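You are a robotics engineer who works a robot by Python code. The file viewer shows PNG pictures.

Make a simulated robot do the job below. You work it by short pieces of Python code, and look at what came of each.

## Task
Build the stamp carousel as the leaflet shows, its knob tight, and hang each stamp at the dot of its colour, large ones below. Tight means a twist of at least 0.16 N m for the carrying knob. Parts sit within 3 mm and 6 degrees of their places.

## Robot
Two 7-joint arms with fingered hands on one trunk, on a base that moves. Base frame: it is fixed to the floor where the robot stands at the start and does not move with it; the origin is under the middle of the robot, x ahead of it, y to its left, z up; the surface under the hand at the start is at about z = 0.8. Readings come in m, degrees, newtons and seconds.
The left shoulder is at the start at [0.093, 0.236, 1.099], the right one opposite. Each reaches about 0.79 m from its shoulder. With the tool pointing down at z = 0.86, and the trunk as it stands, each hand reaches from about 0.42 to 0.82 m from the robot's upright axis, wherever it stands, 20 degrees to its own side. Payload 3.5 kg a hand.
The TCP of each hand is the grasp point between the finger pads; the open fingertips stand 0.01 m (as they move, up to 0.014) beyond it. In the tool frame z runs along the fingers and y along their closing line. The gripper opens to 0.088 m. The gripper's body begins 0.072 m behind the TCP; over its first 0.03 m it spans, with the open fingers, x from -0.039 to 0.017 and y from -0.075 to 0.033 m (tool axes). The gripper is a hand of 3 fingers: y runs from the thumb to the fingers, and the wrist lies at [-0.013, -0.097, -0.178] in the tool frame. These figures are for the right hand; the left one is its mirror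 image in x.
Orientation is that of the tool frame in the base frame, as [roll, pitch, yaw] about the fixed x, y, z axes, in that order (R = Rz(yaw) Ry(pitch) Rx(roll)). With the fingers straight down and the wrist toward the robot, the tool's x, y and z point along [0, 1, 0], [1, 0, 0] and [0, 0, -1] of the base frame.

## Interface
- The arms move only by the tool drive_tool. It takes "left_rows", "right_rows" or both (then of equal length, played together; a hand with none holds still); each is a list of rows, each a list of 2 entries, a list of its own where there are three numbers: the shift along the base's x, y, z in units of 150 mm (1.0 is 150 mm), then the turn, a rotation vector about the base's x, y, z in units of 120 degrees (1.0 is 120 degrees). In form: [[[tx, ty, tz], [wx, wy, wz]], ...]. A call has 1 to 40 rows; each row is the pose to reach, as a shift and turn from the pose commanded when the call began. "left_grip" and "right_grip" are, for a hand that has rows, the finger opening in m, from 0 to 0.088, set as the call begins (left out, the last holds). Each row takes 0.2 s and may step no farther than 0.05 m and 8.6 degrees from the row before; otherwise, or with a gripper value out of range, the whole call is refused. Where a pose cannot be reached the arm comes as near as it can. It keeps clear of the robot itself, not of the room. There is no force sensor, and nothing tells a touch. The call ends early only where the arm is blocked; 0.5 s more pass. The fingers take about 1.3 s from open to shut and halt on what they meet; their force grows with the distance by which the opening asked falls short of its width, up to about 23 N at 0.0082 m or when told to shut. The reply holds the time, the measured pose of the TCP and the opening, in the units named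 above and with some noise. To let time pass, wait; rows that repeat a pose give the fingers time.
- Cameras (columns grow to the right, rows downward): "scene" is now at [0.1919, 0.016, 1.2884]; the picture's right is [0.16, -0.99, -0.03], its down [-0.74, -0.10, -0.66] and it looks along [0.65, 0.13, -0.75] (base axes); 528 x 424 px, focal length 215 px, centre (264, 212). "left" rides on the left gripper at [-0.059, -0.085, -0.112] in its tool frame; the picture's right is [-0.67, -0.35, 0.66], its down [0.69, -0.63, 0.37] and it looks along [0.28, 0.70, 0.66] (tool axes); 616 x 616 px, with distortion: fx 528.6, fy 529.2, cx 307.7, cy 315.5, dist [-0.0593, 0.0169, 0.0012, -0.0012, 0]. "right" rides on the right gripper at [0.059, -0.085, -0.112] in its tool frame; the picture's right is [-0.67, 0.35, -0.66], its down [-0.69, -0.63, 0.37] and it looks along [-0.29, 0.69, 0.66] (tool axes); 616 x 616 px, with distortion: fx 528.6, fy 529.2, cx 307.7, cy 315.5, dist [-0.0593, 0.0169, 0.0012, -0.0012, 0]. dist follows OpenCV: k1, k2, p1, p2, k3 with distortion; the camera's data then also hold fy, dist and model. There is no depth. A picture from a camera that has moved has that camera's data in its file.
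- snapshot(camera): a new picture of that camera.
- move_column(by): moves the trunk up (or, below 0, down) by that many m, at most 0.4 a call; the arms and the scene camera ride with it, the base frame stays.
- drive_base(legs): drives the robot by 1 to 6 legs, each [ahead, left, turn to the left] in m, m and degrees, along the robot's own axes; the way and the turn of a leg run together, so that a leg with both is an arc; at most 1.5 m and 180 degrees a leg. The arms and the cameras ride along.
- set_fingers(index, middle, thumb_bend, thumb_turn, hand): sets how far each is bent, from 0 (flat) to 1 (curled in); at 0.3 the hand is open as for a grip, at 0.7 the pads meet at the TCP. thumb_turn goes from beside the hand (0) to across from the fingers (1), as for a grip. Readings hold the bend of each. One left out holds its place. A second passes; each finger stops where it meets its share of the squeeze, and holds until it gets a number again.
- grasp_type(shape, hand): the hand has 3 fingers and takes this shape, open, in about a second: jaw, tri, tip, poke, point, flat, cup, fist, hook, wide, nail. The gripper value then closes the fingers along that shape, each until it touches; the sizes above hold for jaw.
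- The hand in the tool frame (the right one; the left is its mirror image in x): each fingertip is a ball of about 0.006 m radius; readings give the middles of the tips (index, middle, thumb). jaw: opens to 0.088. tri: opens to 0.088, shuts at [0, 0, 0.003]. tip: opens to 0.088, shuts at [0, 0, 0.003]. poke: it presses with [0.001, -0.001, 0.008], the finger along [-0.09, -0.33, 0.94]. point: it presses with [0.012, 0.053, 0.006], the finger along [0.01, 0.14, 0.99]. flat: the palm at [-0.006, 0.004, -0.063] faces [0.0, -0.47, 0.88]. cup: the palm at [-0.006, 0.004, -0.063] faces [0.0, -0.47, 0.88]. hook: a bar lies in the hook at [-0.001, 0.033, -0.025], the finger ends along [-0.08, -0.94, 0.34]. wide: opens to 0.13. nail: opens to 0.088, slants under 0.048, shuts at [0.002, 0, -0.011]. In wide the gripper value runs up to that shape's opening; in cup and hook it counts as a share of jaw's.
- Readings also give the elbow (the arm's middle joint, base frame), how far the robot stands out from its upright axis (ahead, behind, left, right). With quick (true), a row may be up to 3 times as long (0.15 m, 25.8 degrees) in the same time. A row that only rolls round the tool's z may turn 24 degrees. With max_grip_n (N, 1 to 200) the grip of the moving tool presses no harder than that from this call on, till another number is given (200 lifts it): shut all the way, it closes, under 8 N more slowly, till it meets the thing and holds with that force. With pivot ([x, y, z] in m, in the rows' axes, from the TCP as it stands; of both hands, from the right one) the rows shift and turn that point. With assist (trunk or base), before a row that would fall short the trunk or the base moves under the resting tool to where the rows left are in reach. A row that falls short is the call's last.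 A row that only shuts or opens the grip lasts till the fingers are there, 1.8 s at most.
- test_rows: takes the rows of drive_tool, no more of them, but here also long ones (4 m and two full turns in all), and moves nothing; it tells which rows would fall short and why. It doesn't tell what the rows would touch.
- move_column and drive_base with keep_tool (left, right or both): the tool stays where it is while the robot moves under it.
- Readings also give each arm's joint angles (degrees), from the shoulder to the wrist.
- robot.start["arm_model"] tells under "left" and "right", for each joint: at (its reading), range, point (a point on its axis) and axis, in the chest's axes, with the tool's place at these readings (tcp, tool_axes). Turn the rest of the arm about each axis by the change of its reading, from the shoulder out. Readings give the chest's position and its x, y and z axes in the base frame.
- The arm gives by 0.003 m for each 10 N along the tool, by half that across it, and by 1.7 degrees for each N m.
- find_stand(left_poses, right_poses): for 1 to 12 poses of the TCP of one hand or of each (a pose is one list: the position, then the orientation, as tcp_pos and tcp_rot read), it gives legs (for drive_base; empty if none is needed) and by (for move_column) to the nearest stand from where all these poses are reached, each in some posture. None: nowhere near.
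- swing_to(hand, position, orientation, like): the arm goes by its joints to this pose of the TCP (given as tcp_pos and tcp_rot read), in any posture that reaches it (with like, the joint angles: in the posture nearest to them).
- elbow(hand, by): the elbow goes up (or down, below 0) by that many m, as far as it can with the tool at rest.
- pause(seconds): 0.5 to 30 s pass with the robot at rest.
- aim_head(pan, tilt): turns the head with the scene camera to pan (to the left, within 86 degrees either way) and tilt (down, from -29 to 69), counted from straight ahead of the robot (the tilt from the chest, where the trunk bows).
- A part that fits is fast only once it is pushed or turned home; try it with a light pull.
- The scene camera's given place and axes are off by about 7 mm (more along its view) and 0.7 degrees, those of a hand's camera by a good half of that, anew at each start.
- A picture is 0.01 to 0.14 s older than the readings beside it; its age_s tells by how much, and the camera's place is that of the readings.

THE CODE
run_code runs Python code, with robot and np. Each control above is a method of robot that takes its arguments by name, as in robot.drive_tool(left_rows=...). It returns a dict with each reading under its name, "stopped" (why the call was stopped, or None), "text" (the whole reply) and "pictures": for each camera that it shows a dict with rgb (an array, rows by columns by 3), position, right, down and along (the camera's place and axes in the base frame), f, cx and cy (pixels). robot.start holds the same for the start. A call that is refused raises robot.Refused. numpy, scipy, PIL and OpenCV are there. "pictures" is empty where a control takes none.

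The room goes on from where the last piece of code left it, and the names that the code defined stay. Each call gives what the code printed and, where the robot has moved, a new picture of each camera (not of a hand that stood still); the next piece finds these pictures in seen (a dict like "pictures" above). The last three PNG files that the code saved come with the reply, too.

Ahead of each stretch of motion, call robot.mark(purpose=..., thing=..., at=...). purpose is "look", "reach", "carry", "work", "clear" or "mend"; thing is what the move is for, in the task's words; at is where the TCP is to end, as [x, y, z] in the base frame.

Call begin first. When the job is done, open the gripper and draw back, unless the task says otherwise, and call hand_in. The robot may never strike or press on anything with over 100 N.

Request:
begin()

```text
The code runs in /workdir/runs/start0.
t: 0.0
left_tcp_pos: [0.4812, 0.3087, 1.1187]
left_tcp_rot: [-180.0, 0.1, 90.2]
left_opening: 0.0878
left_shape: jaw
left_bend: [0.3, 0.3, 0.3, 0.97]
left_fingertips: [[-0.0051, 0.049, 0.002], [0.0099, 0.0498, 0.003], [0.0007, -0.05, 0.001]]
left_joint angles: [79.9, 92.5, -30.5, 116.0, 122.7, -108.6, 81.3]
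left_elbow: [0.205, 0.5095, 1.171]
right_tcp_pos: [0.4572, -0.0925, 1.1195]
right_tcp_rot: [-179.9, 0.0, 89.9]
right_opening: 0.0873
right_shape: jaw
right_bend: [0.3, 0.3, 0.3, 0.97]
right_fingertips: [[0.0054, 0.0495, 0.0026], [-0.0095, 0.0501, 0.0024], [0.0001, -0.0499, 0.0006]]
right_joint angles: [125.6, 64.8, -73.0, 119.3, -126.7, 108.8, -131.8]
right_elbow: [0.3027, -0.3854, 1.2682]
trunk travel left (down, up): [-0.175, 0.28]
robot x, y, heading: [0.0009, -0.0033, -0.0]
stands out: [0.545, 0.23, 0.575, 0.443]
chest position: [0.0355, -0.0, 1.095]
chest axes: [[0.9781, -0.0002, -0.2082], [0.0, 1.0, -0.0008], [0.2082, 0.0007, 0.9781]]
head pan, tilt: [9.2, 36.5]
at 0 s; pictures: scene, right, left
```

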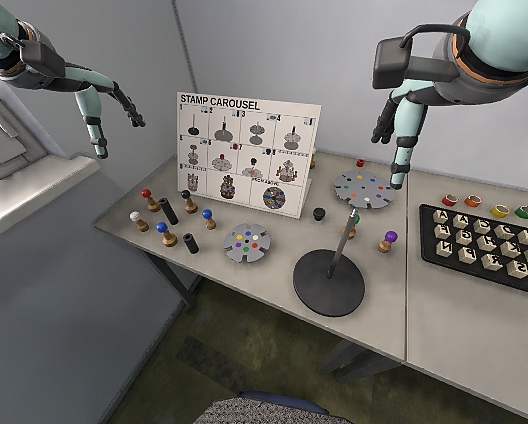

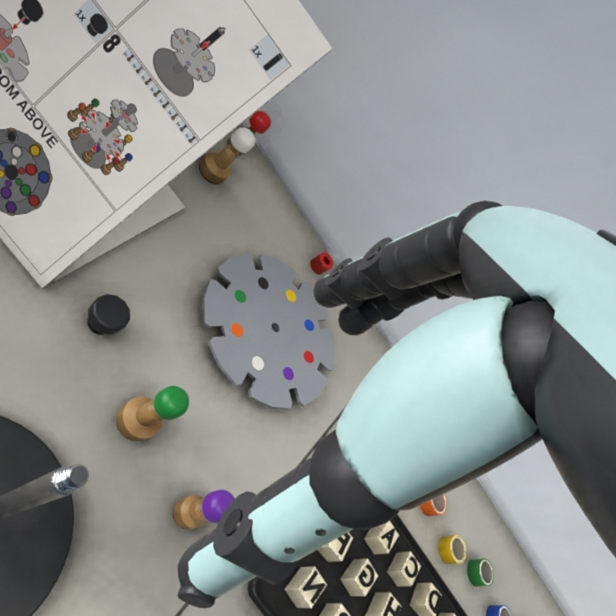

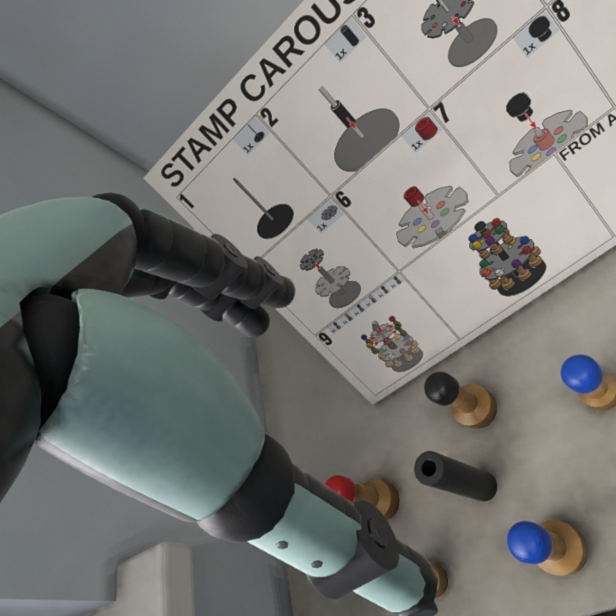

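```python
import numpy as np, cv2, os
from PIL import Image
print(robot.start.keys())
for k,p in robot.start['pictures'].items():
    print(k,{a:(b if a!='rgb' else b.shape) for a,b in p.items()})
P0=robot.start['pictures']
def up(img,box=None,s=3,name='a.png'):
    im=Image.fromarray(img)
    if box: im=im.crop(box)
    im=im.resize((int(im.width*s),int(im.height*s)),Image.LANCZOS)
    im.save(name)
up(P0['scene']['rgb'],(100,80,430,330),4,'a.png')
up(P0['left']['rgb'],(130,0,616,420),3,'b.png')
up(P0['right']['rgb'],(0,0,360,420),3,'c.png')
print(robot.start['arm_model'])
print(os.listdir('.'))
```

```text
dict_keys(['stopped', 'text', 't', 'left_tcp_pos', 'left_tcp_rot', 'left_opening', 'left_shape', 'left_bend', 'left_fingertips', 'left_joint angles', 'left_elbow', 'right_tcp_pos', 'right_tcp_rot', 'right_opening', 'right_shape', 'right_bend', 'right_fingertips', 'right_joint angles', 'right_elbow', 'trunk travel left (down, up)', 'robot x, y, heading', 'stands out', 'chest position', 'chest axes', 'head pan, tilt', 'pictures', 'arm_model'])
scene {'position': array([0.1919, 0.016 , 1.2884]), 'right': array([ 0.1558, -0.9873, -0.0324]), 'down': array([-0.7418, -0.0953, -0.6638]), 'along': array([ 0.6523,  0.1275, -0.7472]), 'f': 215.2, 'cx': 264.0, 'cy': 212.0, 'age_s': 0.086, 'rgb': (424, 528, 3)}
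right {'position': array([ 0.3728, -0.0317,  1.2327]), 'right': array([ 0.35  , -0.6685,  0.6563]), 'down': array([-0.6298, -0.6865, -0.3635]), 'along': array([ 0.6935, -0.286 , -0.6612]), 'f': 528.6, 'cx': 307.7, 'cy': 315.5, 'fy': 529.2, 'dist': array([-0.0593,  0.0169,  0.0012, -0.0012,  0.    ]), 'model': 'radial', 'age_s': 0.076, 'rgb': (616, 616, 3)}
left {'position': array([0.3953, 0.2489, 1.2307]), 'right': array([-0.3464, -0.6713, -0.6553]), 'down': array([-0.6298,  0.6841, -0.3678]), 'along': array([ 0.6953,  0.2852, -0.6598]), 'f': 528.6, 'cx': 307.7, 'cy': 315.5, 'fy': 529.2, 'dist': array([-0.0593,  0.0169,  0.0012, -0.0012,  0.    ]), 'model': 'radial', 'age_s': 0.075, 'rgb': (616, 616, 3)}
{'left': {'at': [79.88, 92.48, -30.5, 116.02, 122.72, -108.65, 81.33], 'range': [[-66.0, 170.0], [-23.0, 147.0], [-147.0, 147.0], [2.0, 144.0], [-164.0, 164.0], [-164.0, 164.0], [-172.0, 172.0]], 'point': [[0.0361, 0.1722, 0.0008], [0.0557, 0.2347, 0.0166], [0.0781, 0.3194, 0.0387], [0.1489, 0.5068, 0.1102], [0.2054, 0.4605, 0.1724], [0.2946, 0.3196, 0.2724], [0.3362, 0.3197, 0.2364]], 'axis': [[0.0011, -0.9551, -0.2962], [0.1727, -0.2916, 0.9408], [-0.249, -0.9371, -0.2447], [0.7335, -0.0174, -0.6794], [-0.4591, 0.7244, -0.5143], [-0.9381, -0.1316, -0.3205], [-0.7565, -0.0008, 0.654]], 'slides': [False, False, False, False, False, False, False], 'tcp': [0.4268, 0.3071, 0.1189], 'tool_axes': [[-0.0011, 1.0, 0.0], [0.9776, 0.0011, 0.2106], [0.2106, 0.0002, -0.9776]]}, 'right': {'at': [125.63, 64.81, -73.03, 119.3, -126.7, 108.77, -131.75], 'range': [[-66.0, 170.0], [-23.0, 147.0], [-147.0, 147.0], [2.0, 144.0], [-164.0, 164.0], [-164.0, 164.0], [-172.0, 172.0]], 'point': [[0.0362, -0.1738, 0.0005], [0.0523, -0.2319, 0.0306], [0.1016, -0.2852, 0.0844], [0.2283, -0.3863, 0.2222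], [0.2554, -0.2989, 0.251], [0.2718, -0.1059, 0.2676], [0.3133, -0.1059, 0.2316]], 'axis': [[-0.0008, -0.9556, 0.2948], [0.5852, -0.2395, -0.7747], [0.546, -0.5901, 0.5948], [-0.7347, 0.004, 0.6784], [0.084, 0.9928, 0.0851], [-0.0451, 0.5774, -0.8152], [0.7559, 0.0011, -0.6546]], 'slides': [False, False, False, False, False, False, False], 'tcp': [0.4038, -0.093, 0.114], 'tool_axes': [[-0.0005, 1.0, 0.001], [0.9778, 0.0003, 0.2097], [0.2097, 0.0011, -0.9778]]}}
['now.json', '.link', '.new', 'a.png', '.mark', 'c.png', '.shown', 'printed.txt', 'pics', 'b.png']
at 0 s; pictures: a.png, b.png, c.png
```

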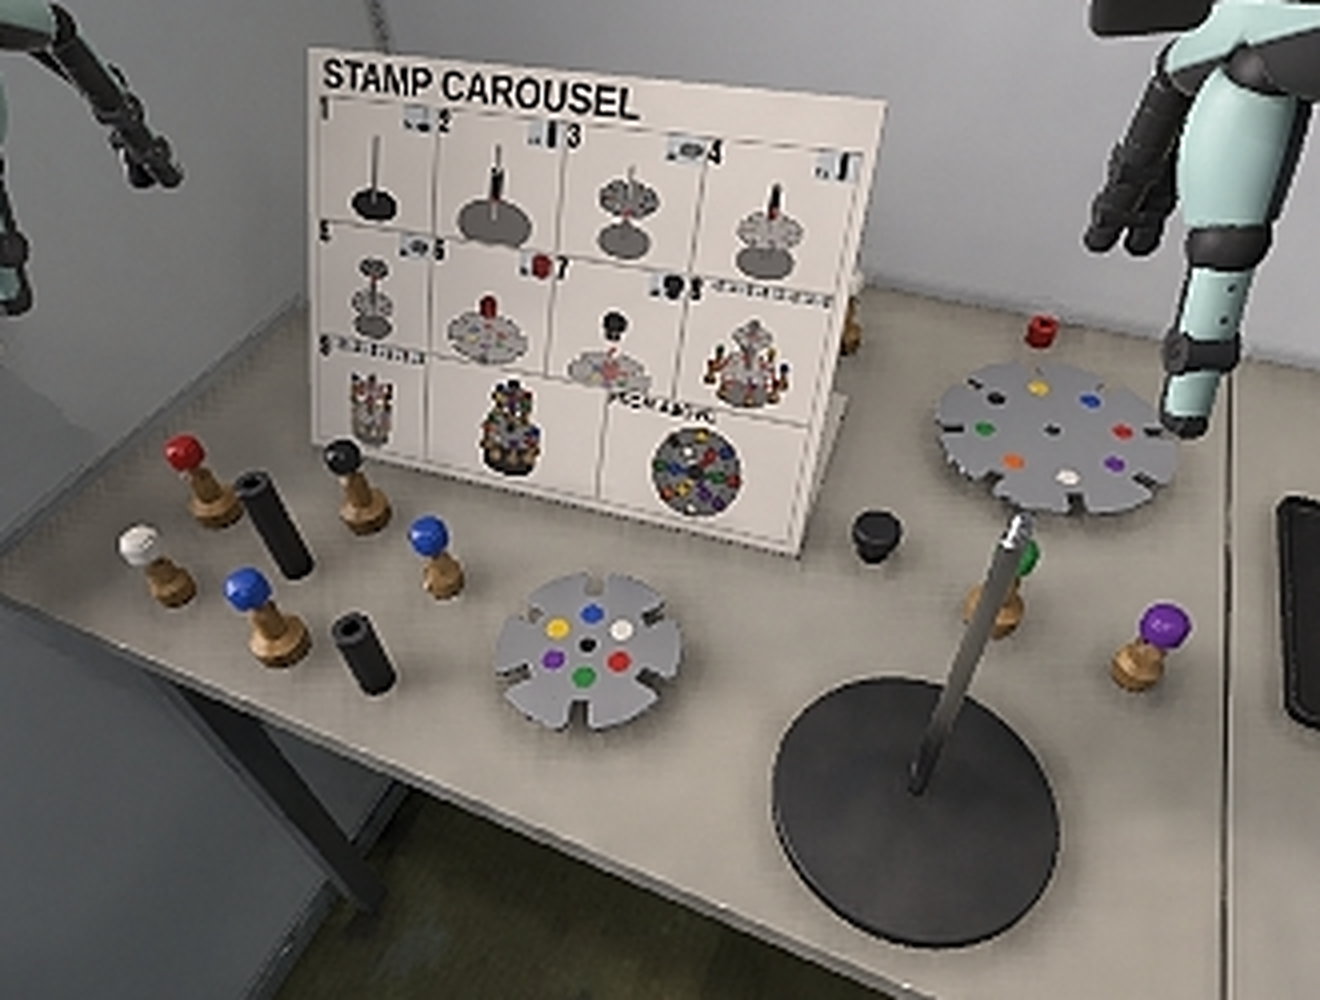

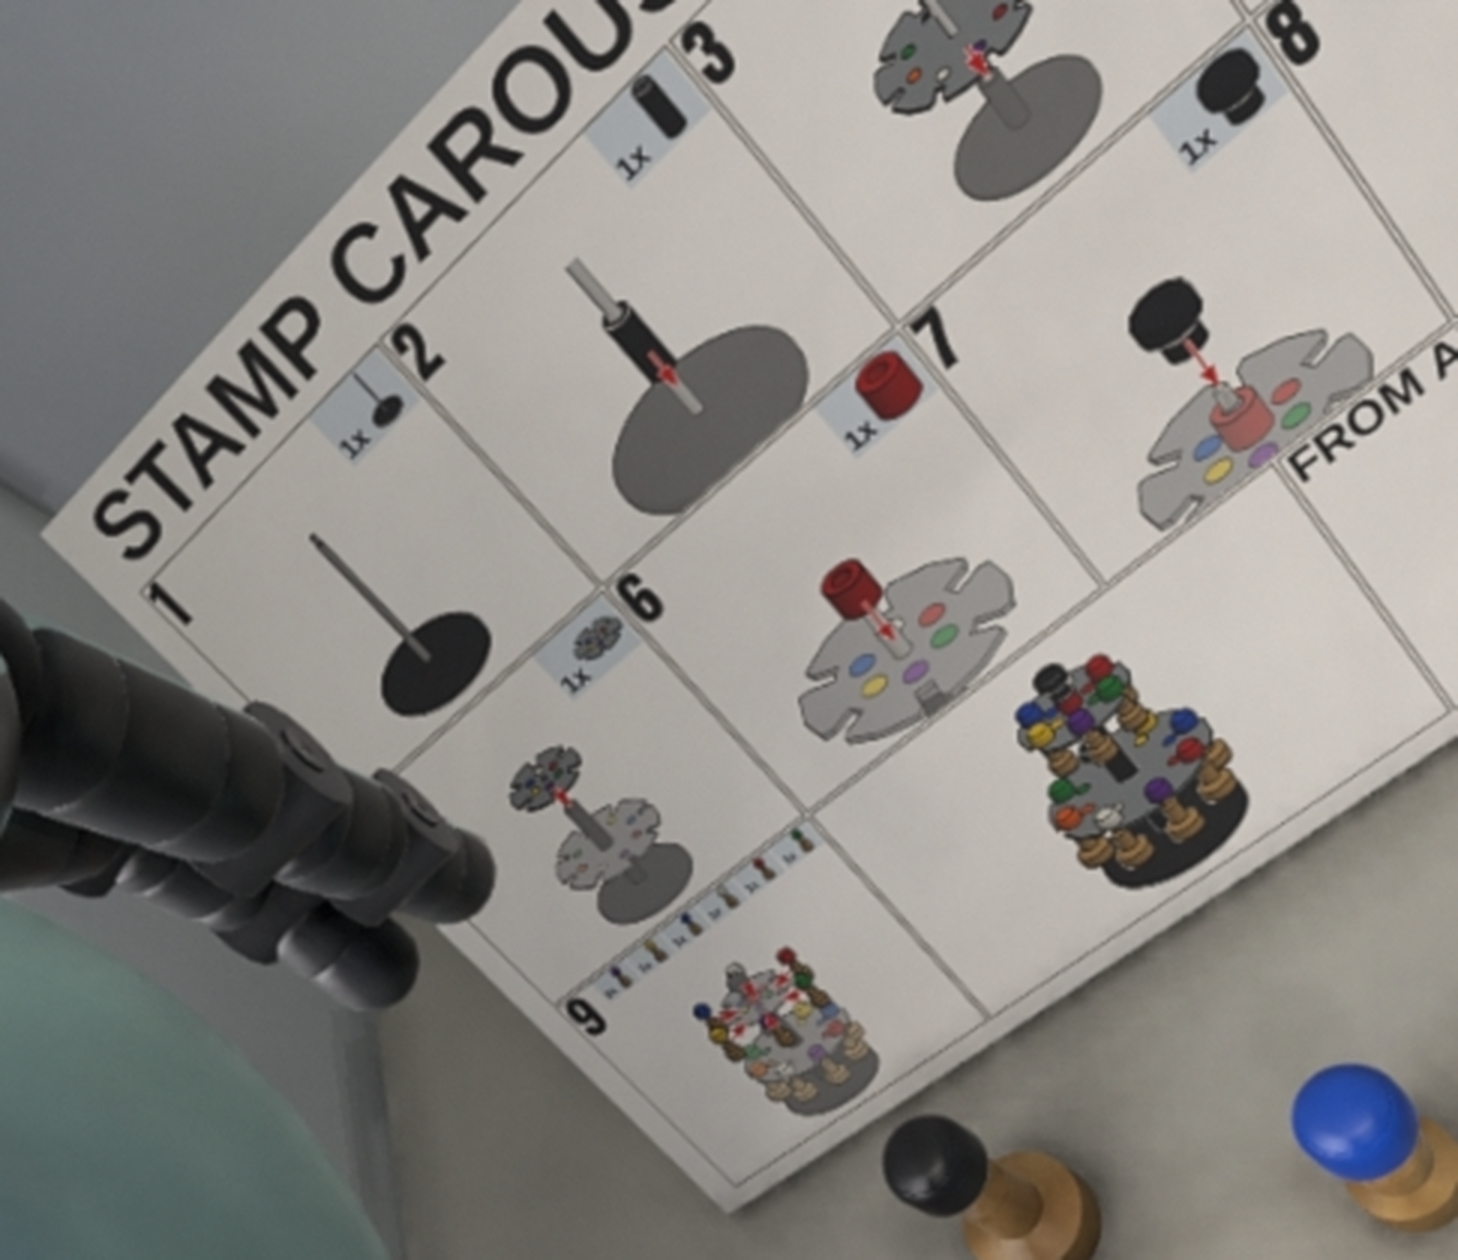

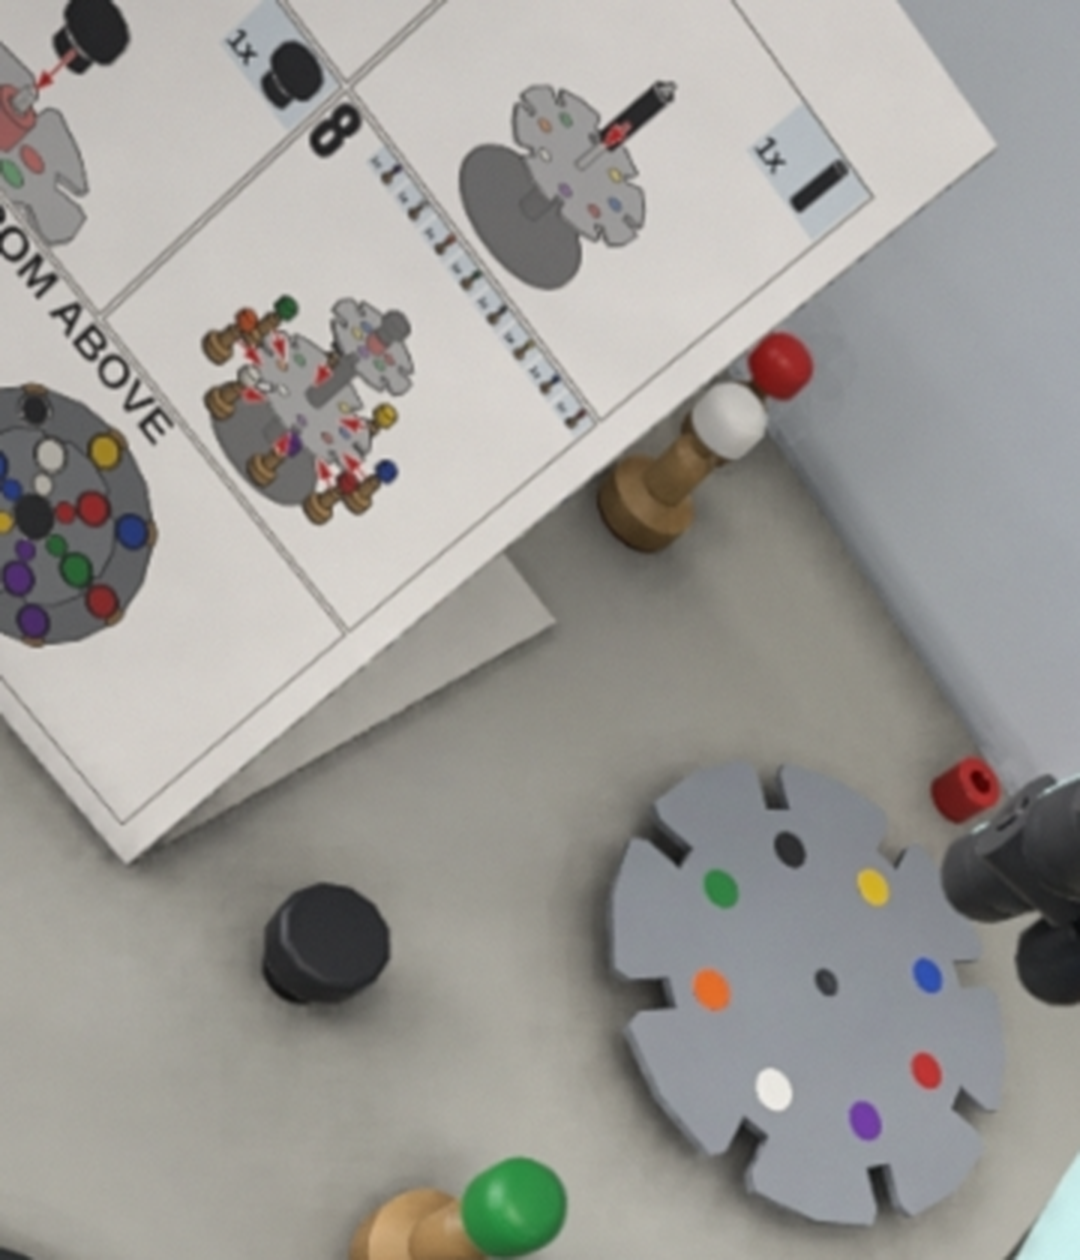

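```python
from scipy.spatial.transform import Rotation as Rot
from scipy.optimize import least_squares
np.set_printoptions(precision=4,suppress=True,linewidth=160)
def camR(p):
    M=np.array([p['right'],p['down'],p['along']]).T
    U,S,Vt=np.linalg.svd(M); return U@Vt
def K(p): return np.array([[p['f'],0,p['cx']],[0,p.get('fy',p['f']),p['cy']],[0,0,1.]])
def D(p): return np.array(p.get('dist',np.zeros(5)),float)
def ray(p,uv):
    n=cv2.undistortPoints(np.array(uv,float).reshape(-1,1,2),K(p),D(p)).reshape(-1,2)
    d=np.c_[n,np.ones(len(n))]@camR(p).T
    d/=np.linalg.norm(d,axis=1)[:,None]
    return d[0] if np.ndim(uv)==1 else d
def onz(p,uv,z):
    d=ray(p,uv); o=np.array(p['position'])
    if d.ndim==1: return o+d*(z-o[2])/d[2]
    return o+d*((z-o[2])/d[:,2])[:,None]
def proj(p,X):
    X=np.array(X,float); c=(X.reshape(-1,3)-p['position'])@camR(p)
    x=c[:,0]/c[:,2]; y=c[:,1]/c[:,2]; k1,k2,p1,p2,k3=D(p); r2=x*x+y*y
    f=1+k1*r2+k2*r2**2+k3*r2**3
    xd=x*f+2*p1*x*y+p2*(r2+2*x*x); yd=y*f+p1*(r2+2*y*y)+2*p2*x*y
    uv=np.c_[xd*p['f']+p['cx'],yd*p.get('fy',p['f'])+p['cy']]
    return uv[0] if X.ndim==1 else uv
def tri(obs):
    A=np.zeros((3,3));b=np.zeros(3)
    for p,uv in obs:
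        d=ray(p,uv);M=np.eye(3)-np.outer(d,d);A+=M;b+=M@p['position']
    X=np.linalg.solve(A,b)
    return X,[np.round(proj(p,X)-uv,1) for p,uv in obs]
S,L,Rr=P0['scene'],P0['left'],P0['right']
def s4(u,v): return (100+u/4-.375,80+v/4-.375)
def r3(u,v): return (u/3-.333,v/3-.333)
def l3(u,v): return (130+u/3-.333,v/3-.333)
for n,a,b in [('big hole',s4(1052,430),r3(826,982)),('green dot',s4(985,429),r3(721,888)),('purple dot',s4(1115,465),r3(865,1120)),('knob top',s4(877,527),r3(335,935)),('red collar top',s4(1044,323),r3(980,778)),('post top',s4(1021,521),(79,475)),('purple ball',s4(1164,625),(218,506)),('green ball',s4(1023,555),(171,402)),('leaf br',s4(798,557),r3(128,863)),('leaf tr',s4(886,101),r3(996,146))]:
    print(n,tri([(S,a),(Rr,b)]))
for n,a,b in [('black ball',s4(342,457),(441.5,388)),('blue s',s4(430,535),(581.5,374)),('blue L',s4(247,589),(529,542)),('tube long top',s4(254,485),(429,467)),('red ball',s4(184,453),(340,491)),('leaf tl',s4(309,48),l3(41,535)),('leaf bl',s4(312,443),l3(731,1213))]:
    print(n,tri([(S,a),(L,b)]))
```

```text
big hole (array([ 0.7693, -0.1981,  0.8019]), [array([-2.9, -0.8]), array([4.2, 6.9])])
green dot (array([ 0.7511, -0.1399,  0.8153]), [array([-2.9, -1.3]), array([3.5, 8.5])])
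purple dot (array([ 0.7479, -0.248 ,  0.7866]), [array([-3.2, -0.4]), array([5.2, 6.3])])
knob top (array([ 0.6251, -0.0531,  0.8238]), [array([-2.6, -1.6]), array([3.5, 9.4])])
red collar top (array([ 0.8994, -0.2034,  0.8195]), [array([-2.7, -1.3]), array([2.8, 7.6])])
post top (array([ 0.4359, -0.0749,  1.0359]), [array([-3.9, -0.9]), array([ 9.7, 12.9])])
purple ball (array([ 0.5517, -0.2272,  0.8315]), [array([-3.9, -0.4]), array([7.2, 6.9])])
green ball (array([ 0.5792, -0.1363,  0.858 ]), [array([-4.2, -1.4]), array([ 7. , 11.3])])
leaf br (array([0.611 , 0.0006, 0.8002]), [array([-2.5, -1.9]), array([ 3.1, 10.7])])
leaf tr (array([ 0.6708, -0.0223,  1.1006]), [array([-0.2, -1.9]), array([-3.8,  5.9])])
black ball (array([0.6242, 0.3416, 0.843 ]), [array([ 0.3, -0.3]), array([0.2, 1.4])])
blue s (array([0.5618, 0.2522, 0.8357]), [array([ 0.1, -0.1]), array([0.1, 0.5])])
blue L (array([0.4906, 0.3521, 0.847 ]), [array([-0.1,  0.1]), array([ 0. , -0.6])])
tube long top (array([0.5701, 0.3806, 0.8611]), [array([-0.,  0.]), array([ 0. , -0.2])])
red ball (array([0.6187, 0.4752, 0.8355]), [array([-0.2,  0.1]), array([ 0.1, -0.8])])
leaf tl (array([0.8619, 0.402 , 1.0524]), [array([-0.3, -2.1]), array([5.1, 4.2])])
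leaf bl (array([0.7093, 0.431 , 0.7688]), [array([ 0.1, -0.1]), array([0. , 0.3])])
at 0 s; pictures: none, as the robot has not moved
```

```python
from PIL import ImageDraw
def ortho(p,z,xr,yr,res=0.001,name=None,grid=0.1,img=None):
    xs=np.arange(xr[1],xr[0],-res); ys=np.arange(yr[1],yr[0],-res)
    X,Y=np.meshgrid(xs,ys,indexing='ij')
    Pw=np.c_[X.ravel(),Y.ravel(),np.full(X.size,z)]
    uv=proj(p,Pw).astype(np.float32)
    dep=(Pw-p['position'])@p['along']; uv[dep<0.02]=-10
    c=(Pw-p['position'])@camR(p); uv[np.hypot(c[:,0],c[:,1])>1.7*c[:,2]]=-10
    o=cv2.remap(p['rgb'] if img is None else img,uv[:,0].reshape(X.shape),uv[:,1].reshape(X.shape),cv2.INTER_CUBIC)
    im=Image.fromarray(o)
    if grid:
        d=ImageDraw.Draw(im)
        for x in np.arange(np.ceil(xr[0]/grid)*grid,xr[1],grid):
            r=(xr[1]-x)/res; d.line([(0,r),(im.width,r)],fill=(255,255,0),width=1); d.text((2,r+1),'x%.3f'%x,fill=(255,255,0))
        for y in np.arange(np.ceil(yr[0]/grid)*grid,yr[1],grid):
            c=(yr[1]-y)/res; d.line([(c,0),(c,im.height)],fill=(255,255,0),width=1); d.text((c+2,2),'y%.3f'%y,fill=(255,255,0))
    if name: im.save(name)
    return o
ortho(S,0.78,(0.1,1.25),(-0.8,0.85),0.00125,'a.png');
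# rectified leaflet
def rect(p,src,name,W=1400,H=990):
    Hm=cv2.getPerspectiveTransform(np.float32(src),np.float32([[0,0],[W,0],[W,H],[0,H]]))
    o=cv2.warpPerspective(p['rgb'],Hm,(W,H),flags=cv2.INTER_CUBIC); return o
TL,BL,BR,TR=np.array([0.8619,0.402,1.0524]),np.array([0.7093,0.431,0.7688]),np.array([0.611,0.0006,0.8002]),np.array([0.6708,-0.0223,1.1006])
for n,uv in dict(TL=s4(309,48),TR=s4(886,101),BR=s4(798,557),BL=s4(312,443)).items(): print(n,onz(S,uv,0.78))
```

```text
TL [1.5992 0.8295 0.78  ]
TR [ 1.4623 -0.0882  0.78  ]
BR [ 0.6217 -0.0081  0.78  ]
BL [0.6979 0.4222 0.78  ]
at 0 s; pictures: a.png
```

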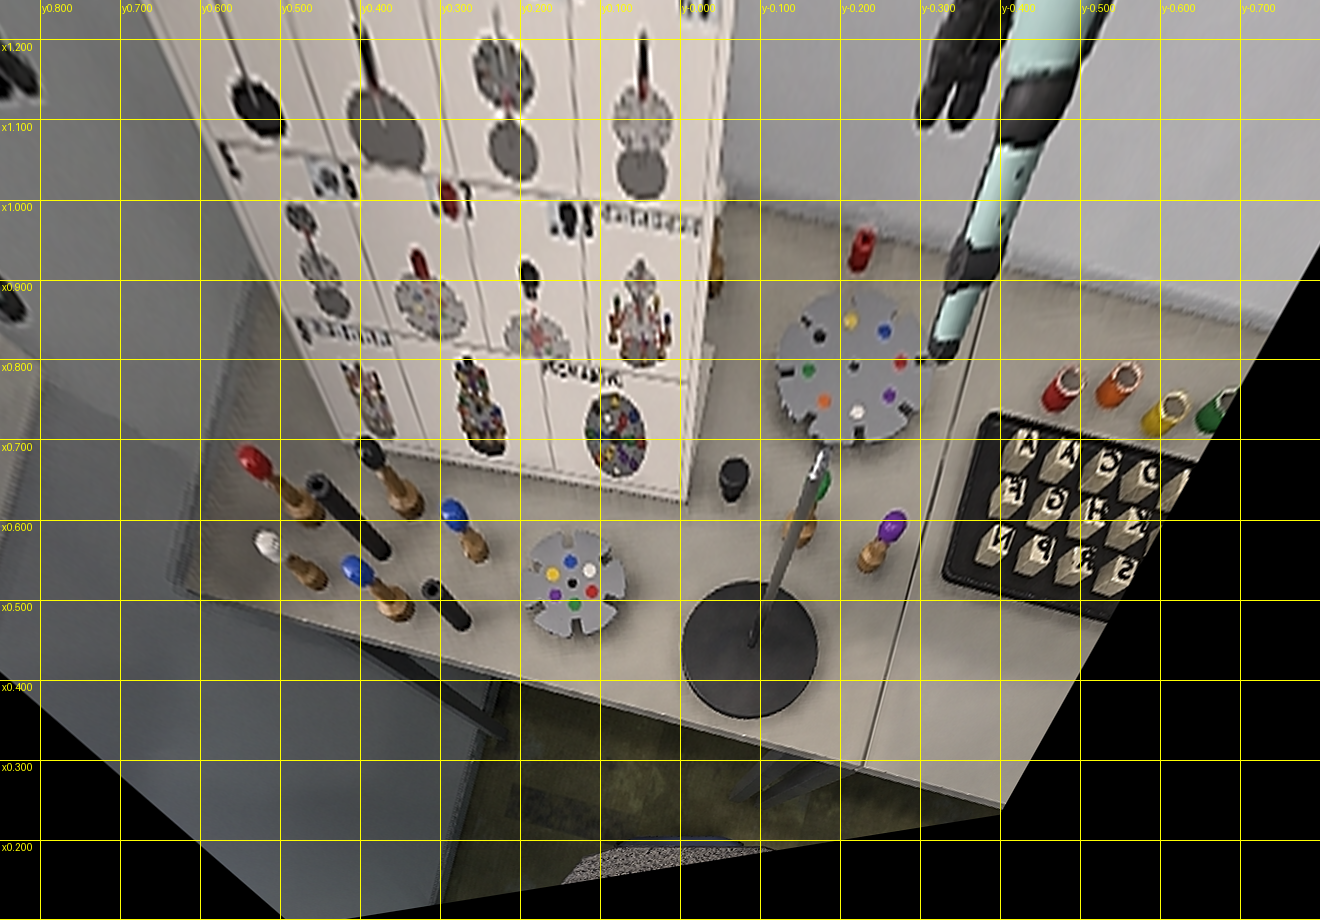

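```python
def snap(cam,n=1):
    ps=[]
    for i in range(n):
        r=robot.snapshot(camera=cam); ps.append(r['pictures'][cam])
    p=dict(ps[0]); p['rgb']=np.mean([q['rgb'] for q in ps],0).round().astype(np.uint8)
    for k in ['position','right','down','along']: p[k]=np.mean([q[k] for q in ps],0)
    p['r']=r; p['sd']=np.std([q['position'] for q in ps],0); p['sda']=np.std([q['along'] for q in ps],0)
    return p
S=snap('scene',5);L=snap('left',5);Rr=snap('right',5)
for p in (S,L,Rr): print(p['position'],p['along'],p['sd'],p['sda'])
print(Rr['r']['text'])
def planeview(p,O,U,V,W,H):
    u,v=np.meshgrid(np.linspace(0,1,W),np.linspace(0,1,H))
    Pw=O+u.ravel()[:,None]*U+v.ravel()[:,None]*V
    uv=proj(p,Pw).astype(np.float32)
    return cv2.remap(p['rgb'],uv[:,0].reshape(H,W),uv[:,1].reshape(H,W),cv2.INTER_CUBIC)
TL=np.array([0.835,0.395,1.07]);BL=np.array([0.70,0.425,0.78]);BR=np.array([0.618,0.0,0.78])
for nm,p in (('a.png',L),('b.png',Rr),('c.png',S)):
    Image.fromarray(planeview(p,TL-0.1*(BR-BL)-0.1*(BL-TL),1.25*(BR-BL),1.2*(BL-TL),1600,1100)).save(nm)
```

```text
[0.1919 0.016  1.2884] [ 0.6523  0.1275 -0.7472] [0. 0. 0.] [0. 0. 0.]
[0.3953 0.2489 1.2307] [ 0.6953  0.2852 -0.6598] [0. 0. 0.] [0. 0. 0.]
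[ 0.3728 -0.0317  1.2327] [ 0.6935 -0.286  -0.6612] [0. 0. 0.] [0. 0. 0.]
taken
at 0 s; pictures: a.png, b.png, c.png
```

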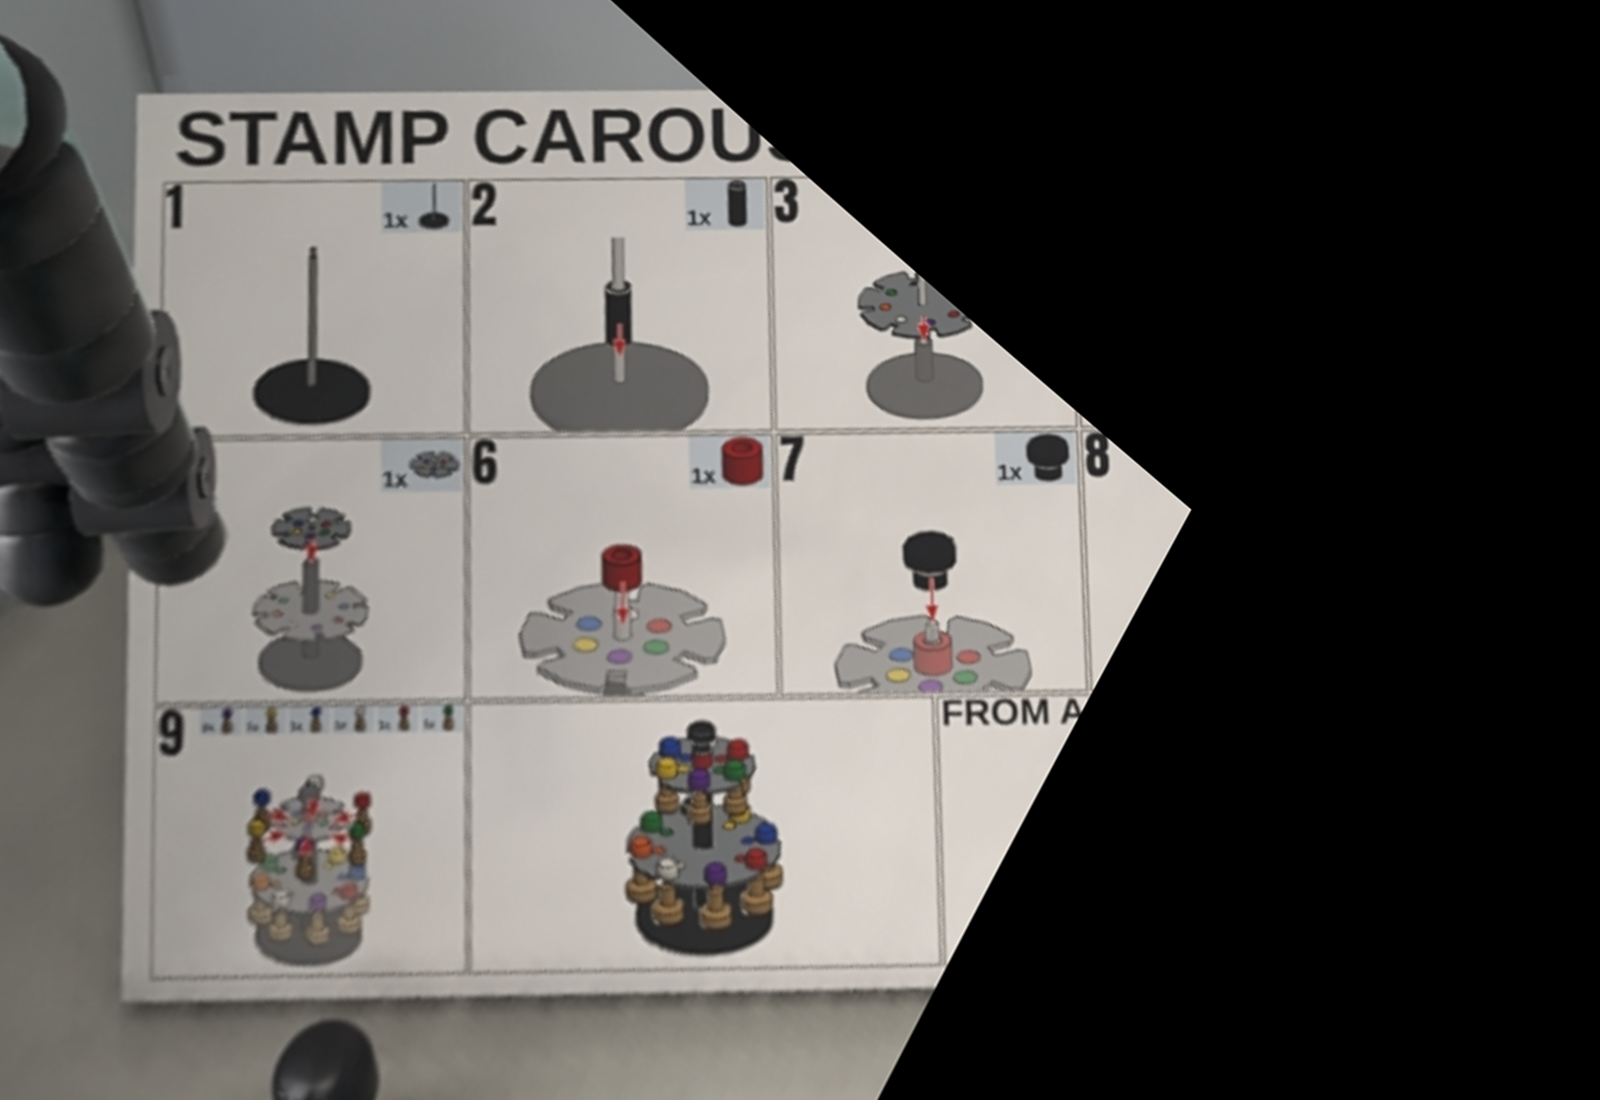

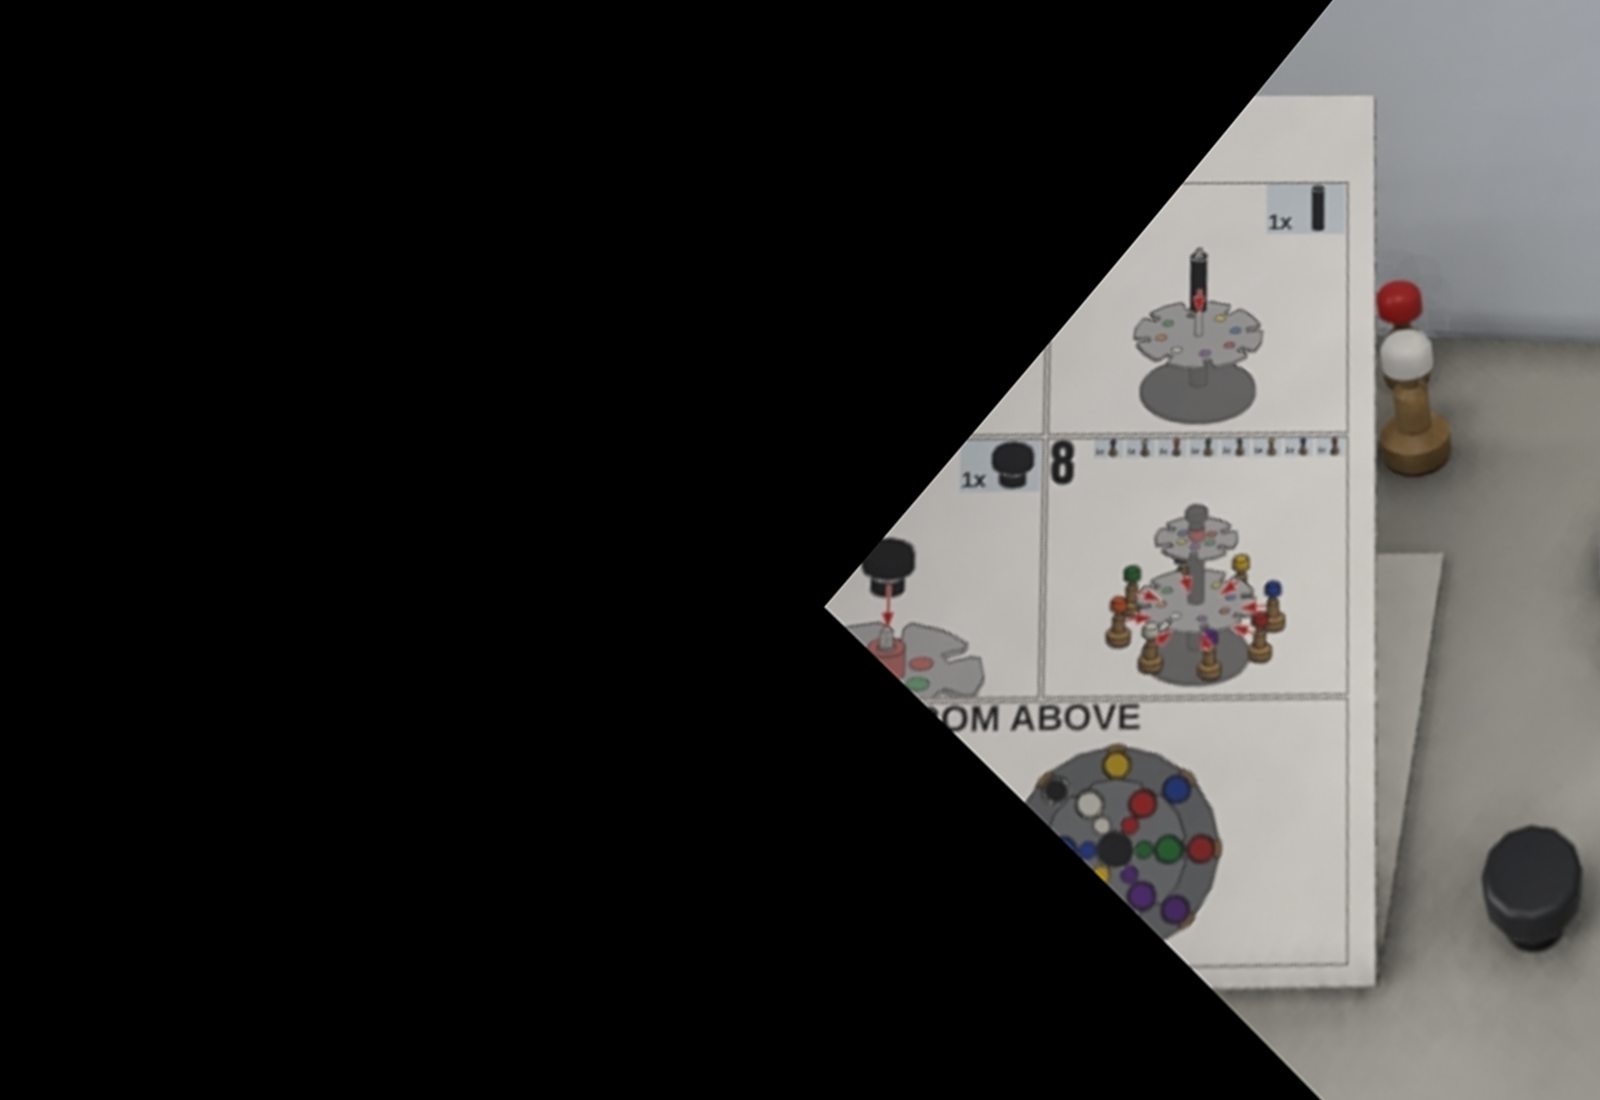

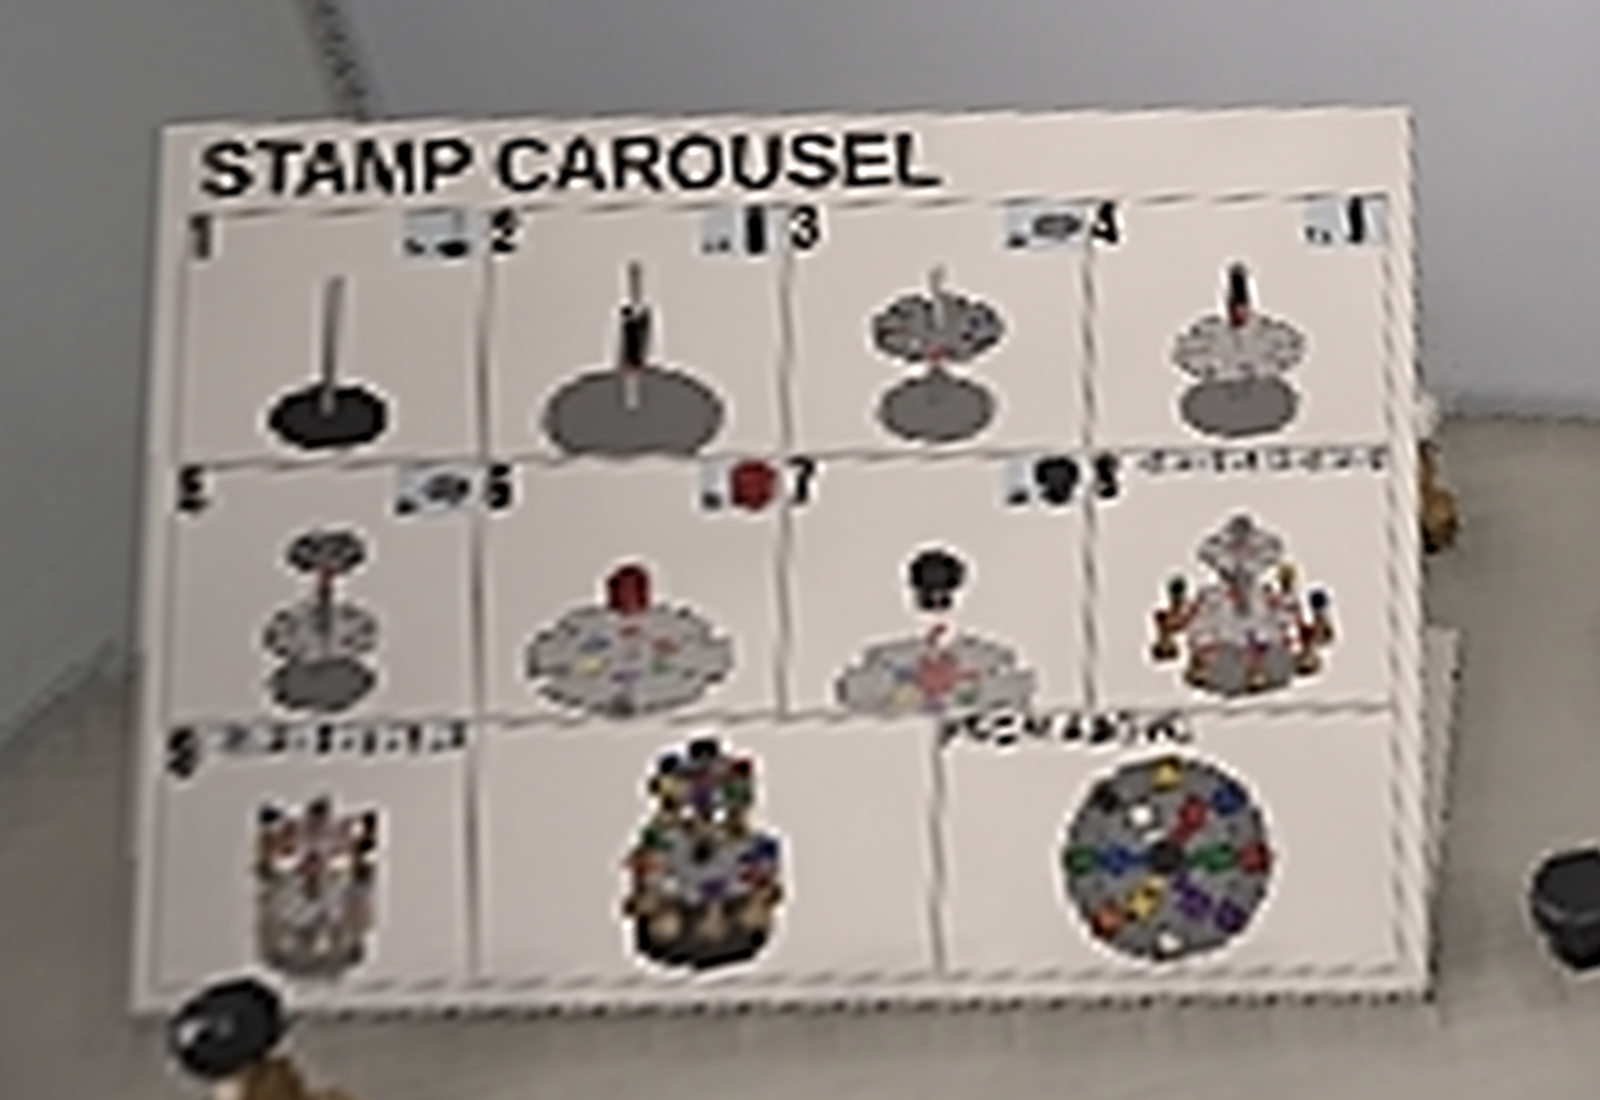

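```python
up(Rr['rgb'],(180,230,360,430),6,'a.png')
up(Rr['rgb'],(0,280,260,560),5,'b.png')
up(L['rgb'],(316,330,616,616),4.5,'c.png')
```

```text
at 0 s; pictures: a.png, b.png, c.png
```

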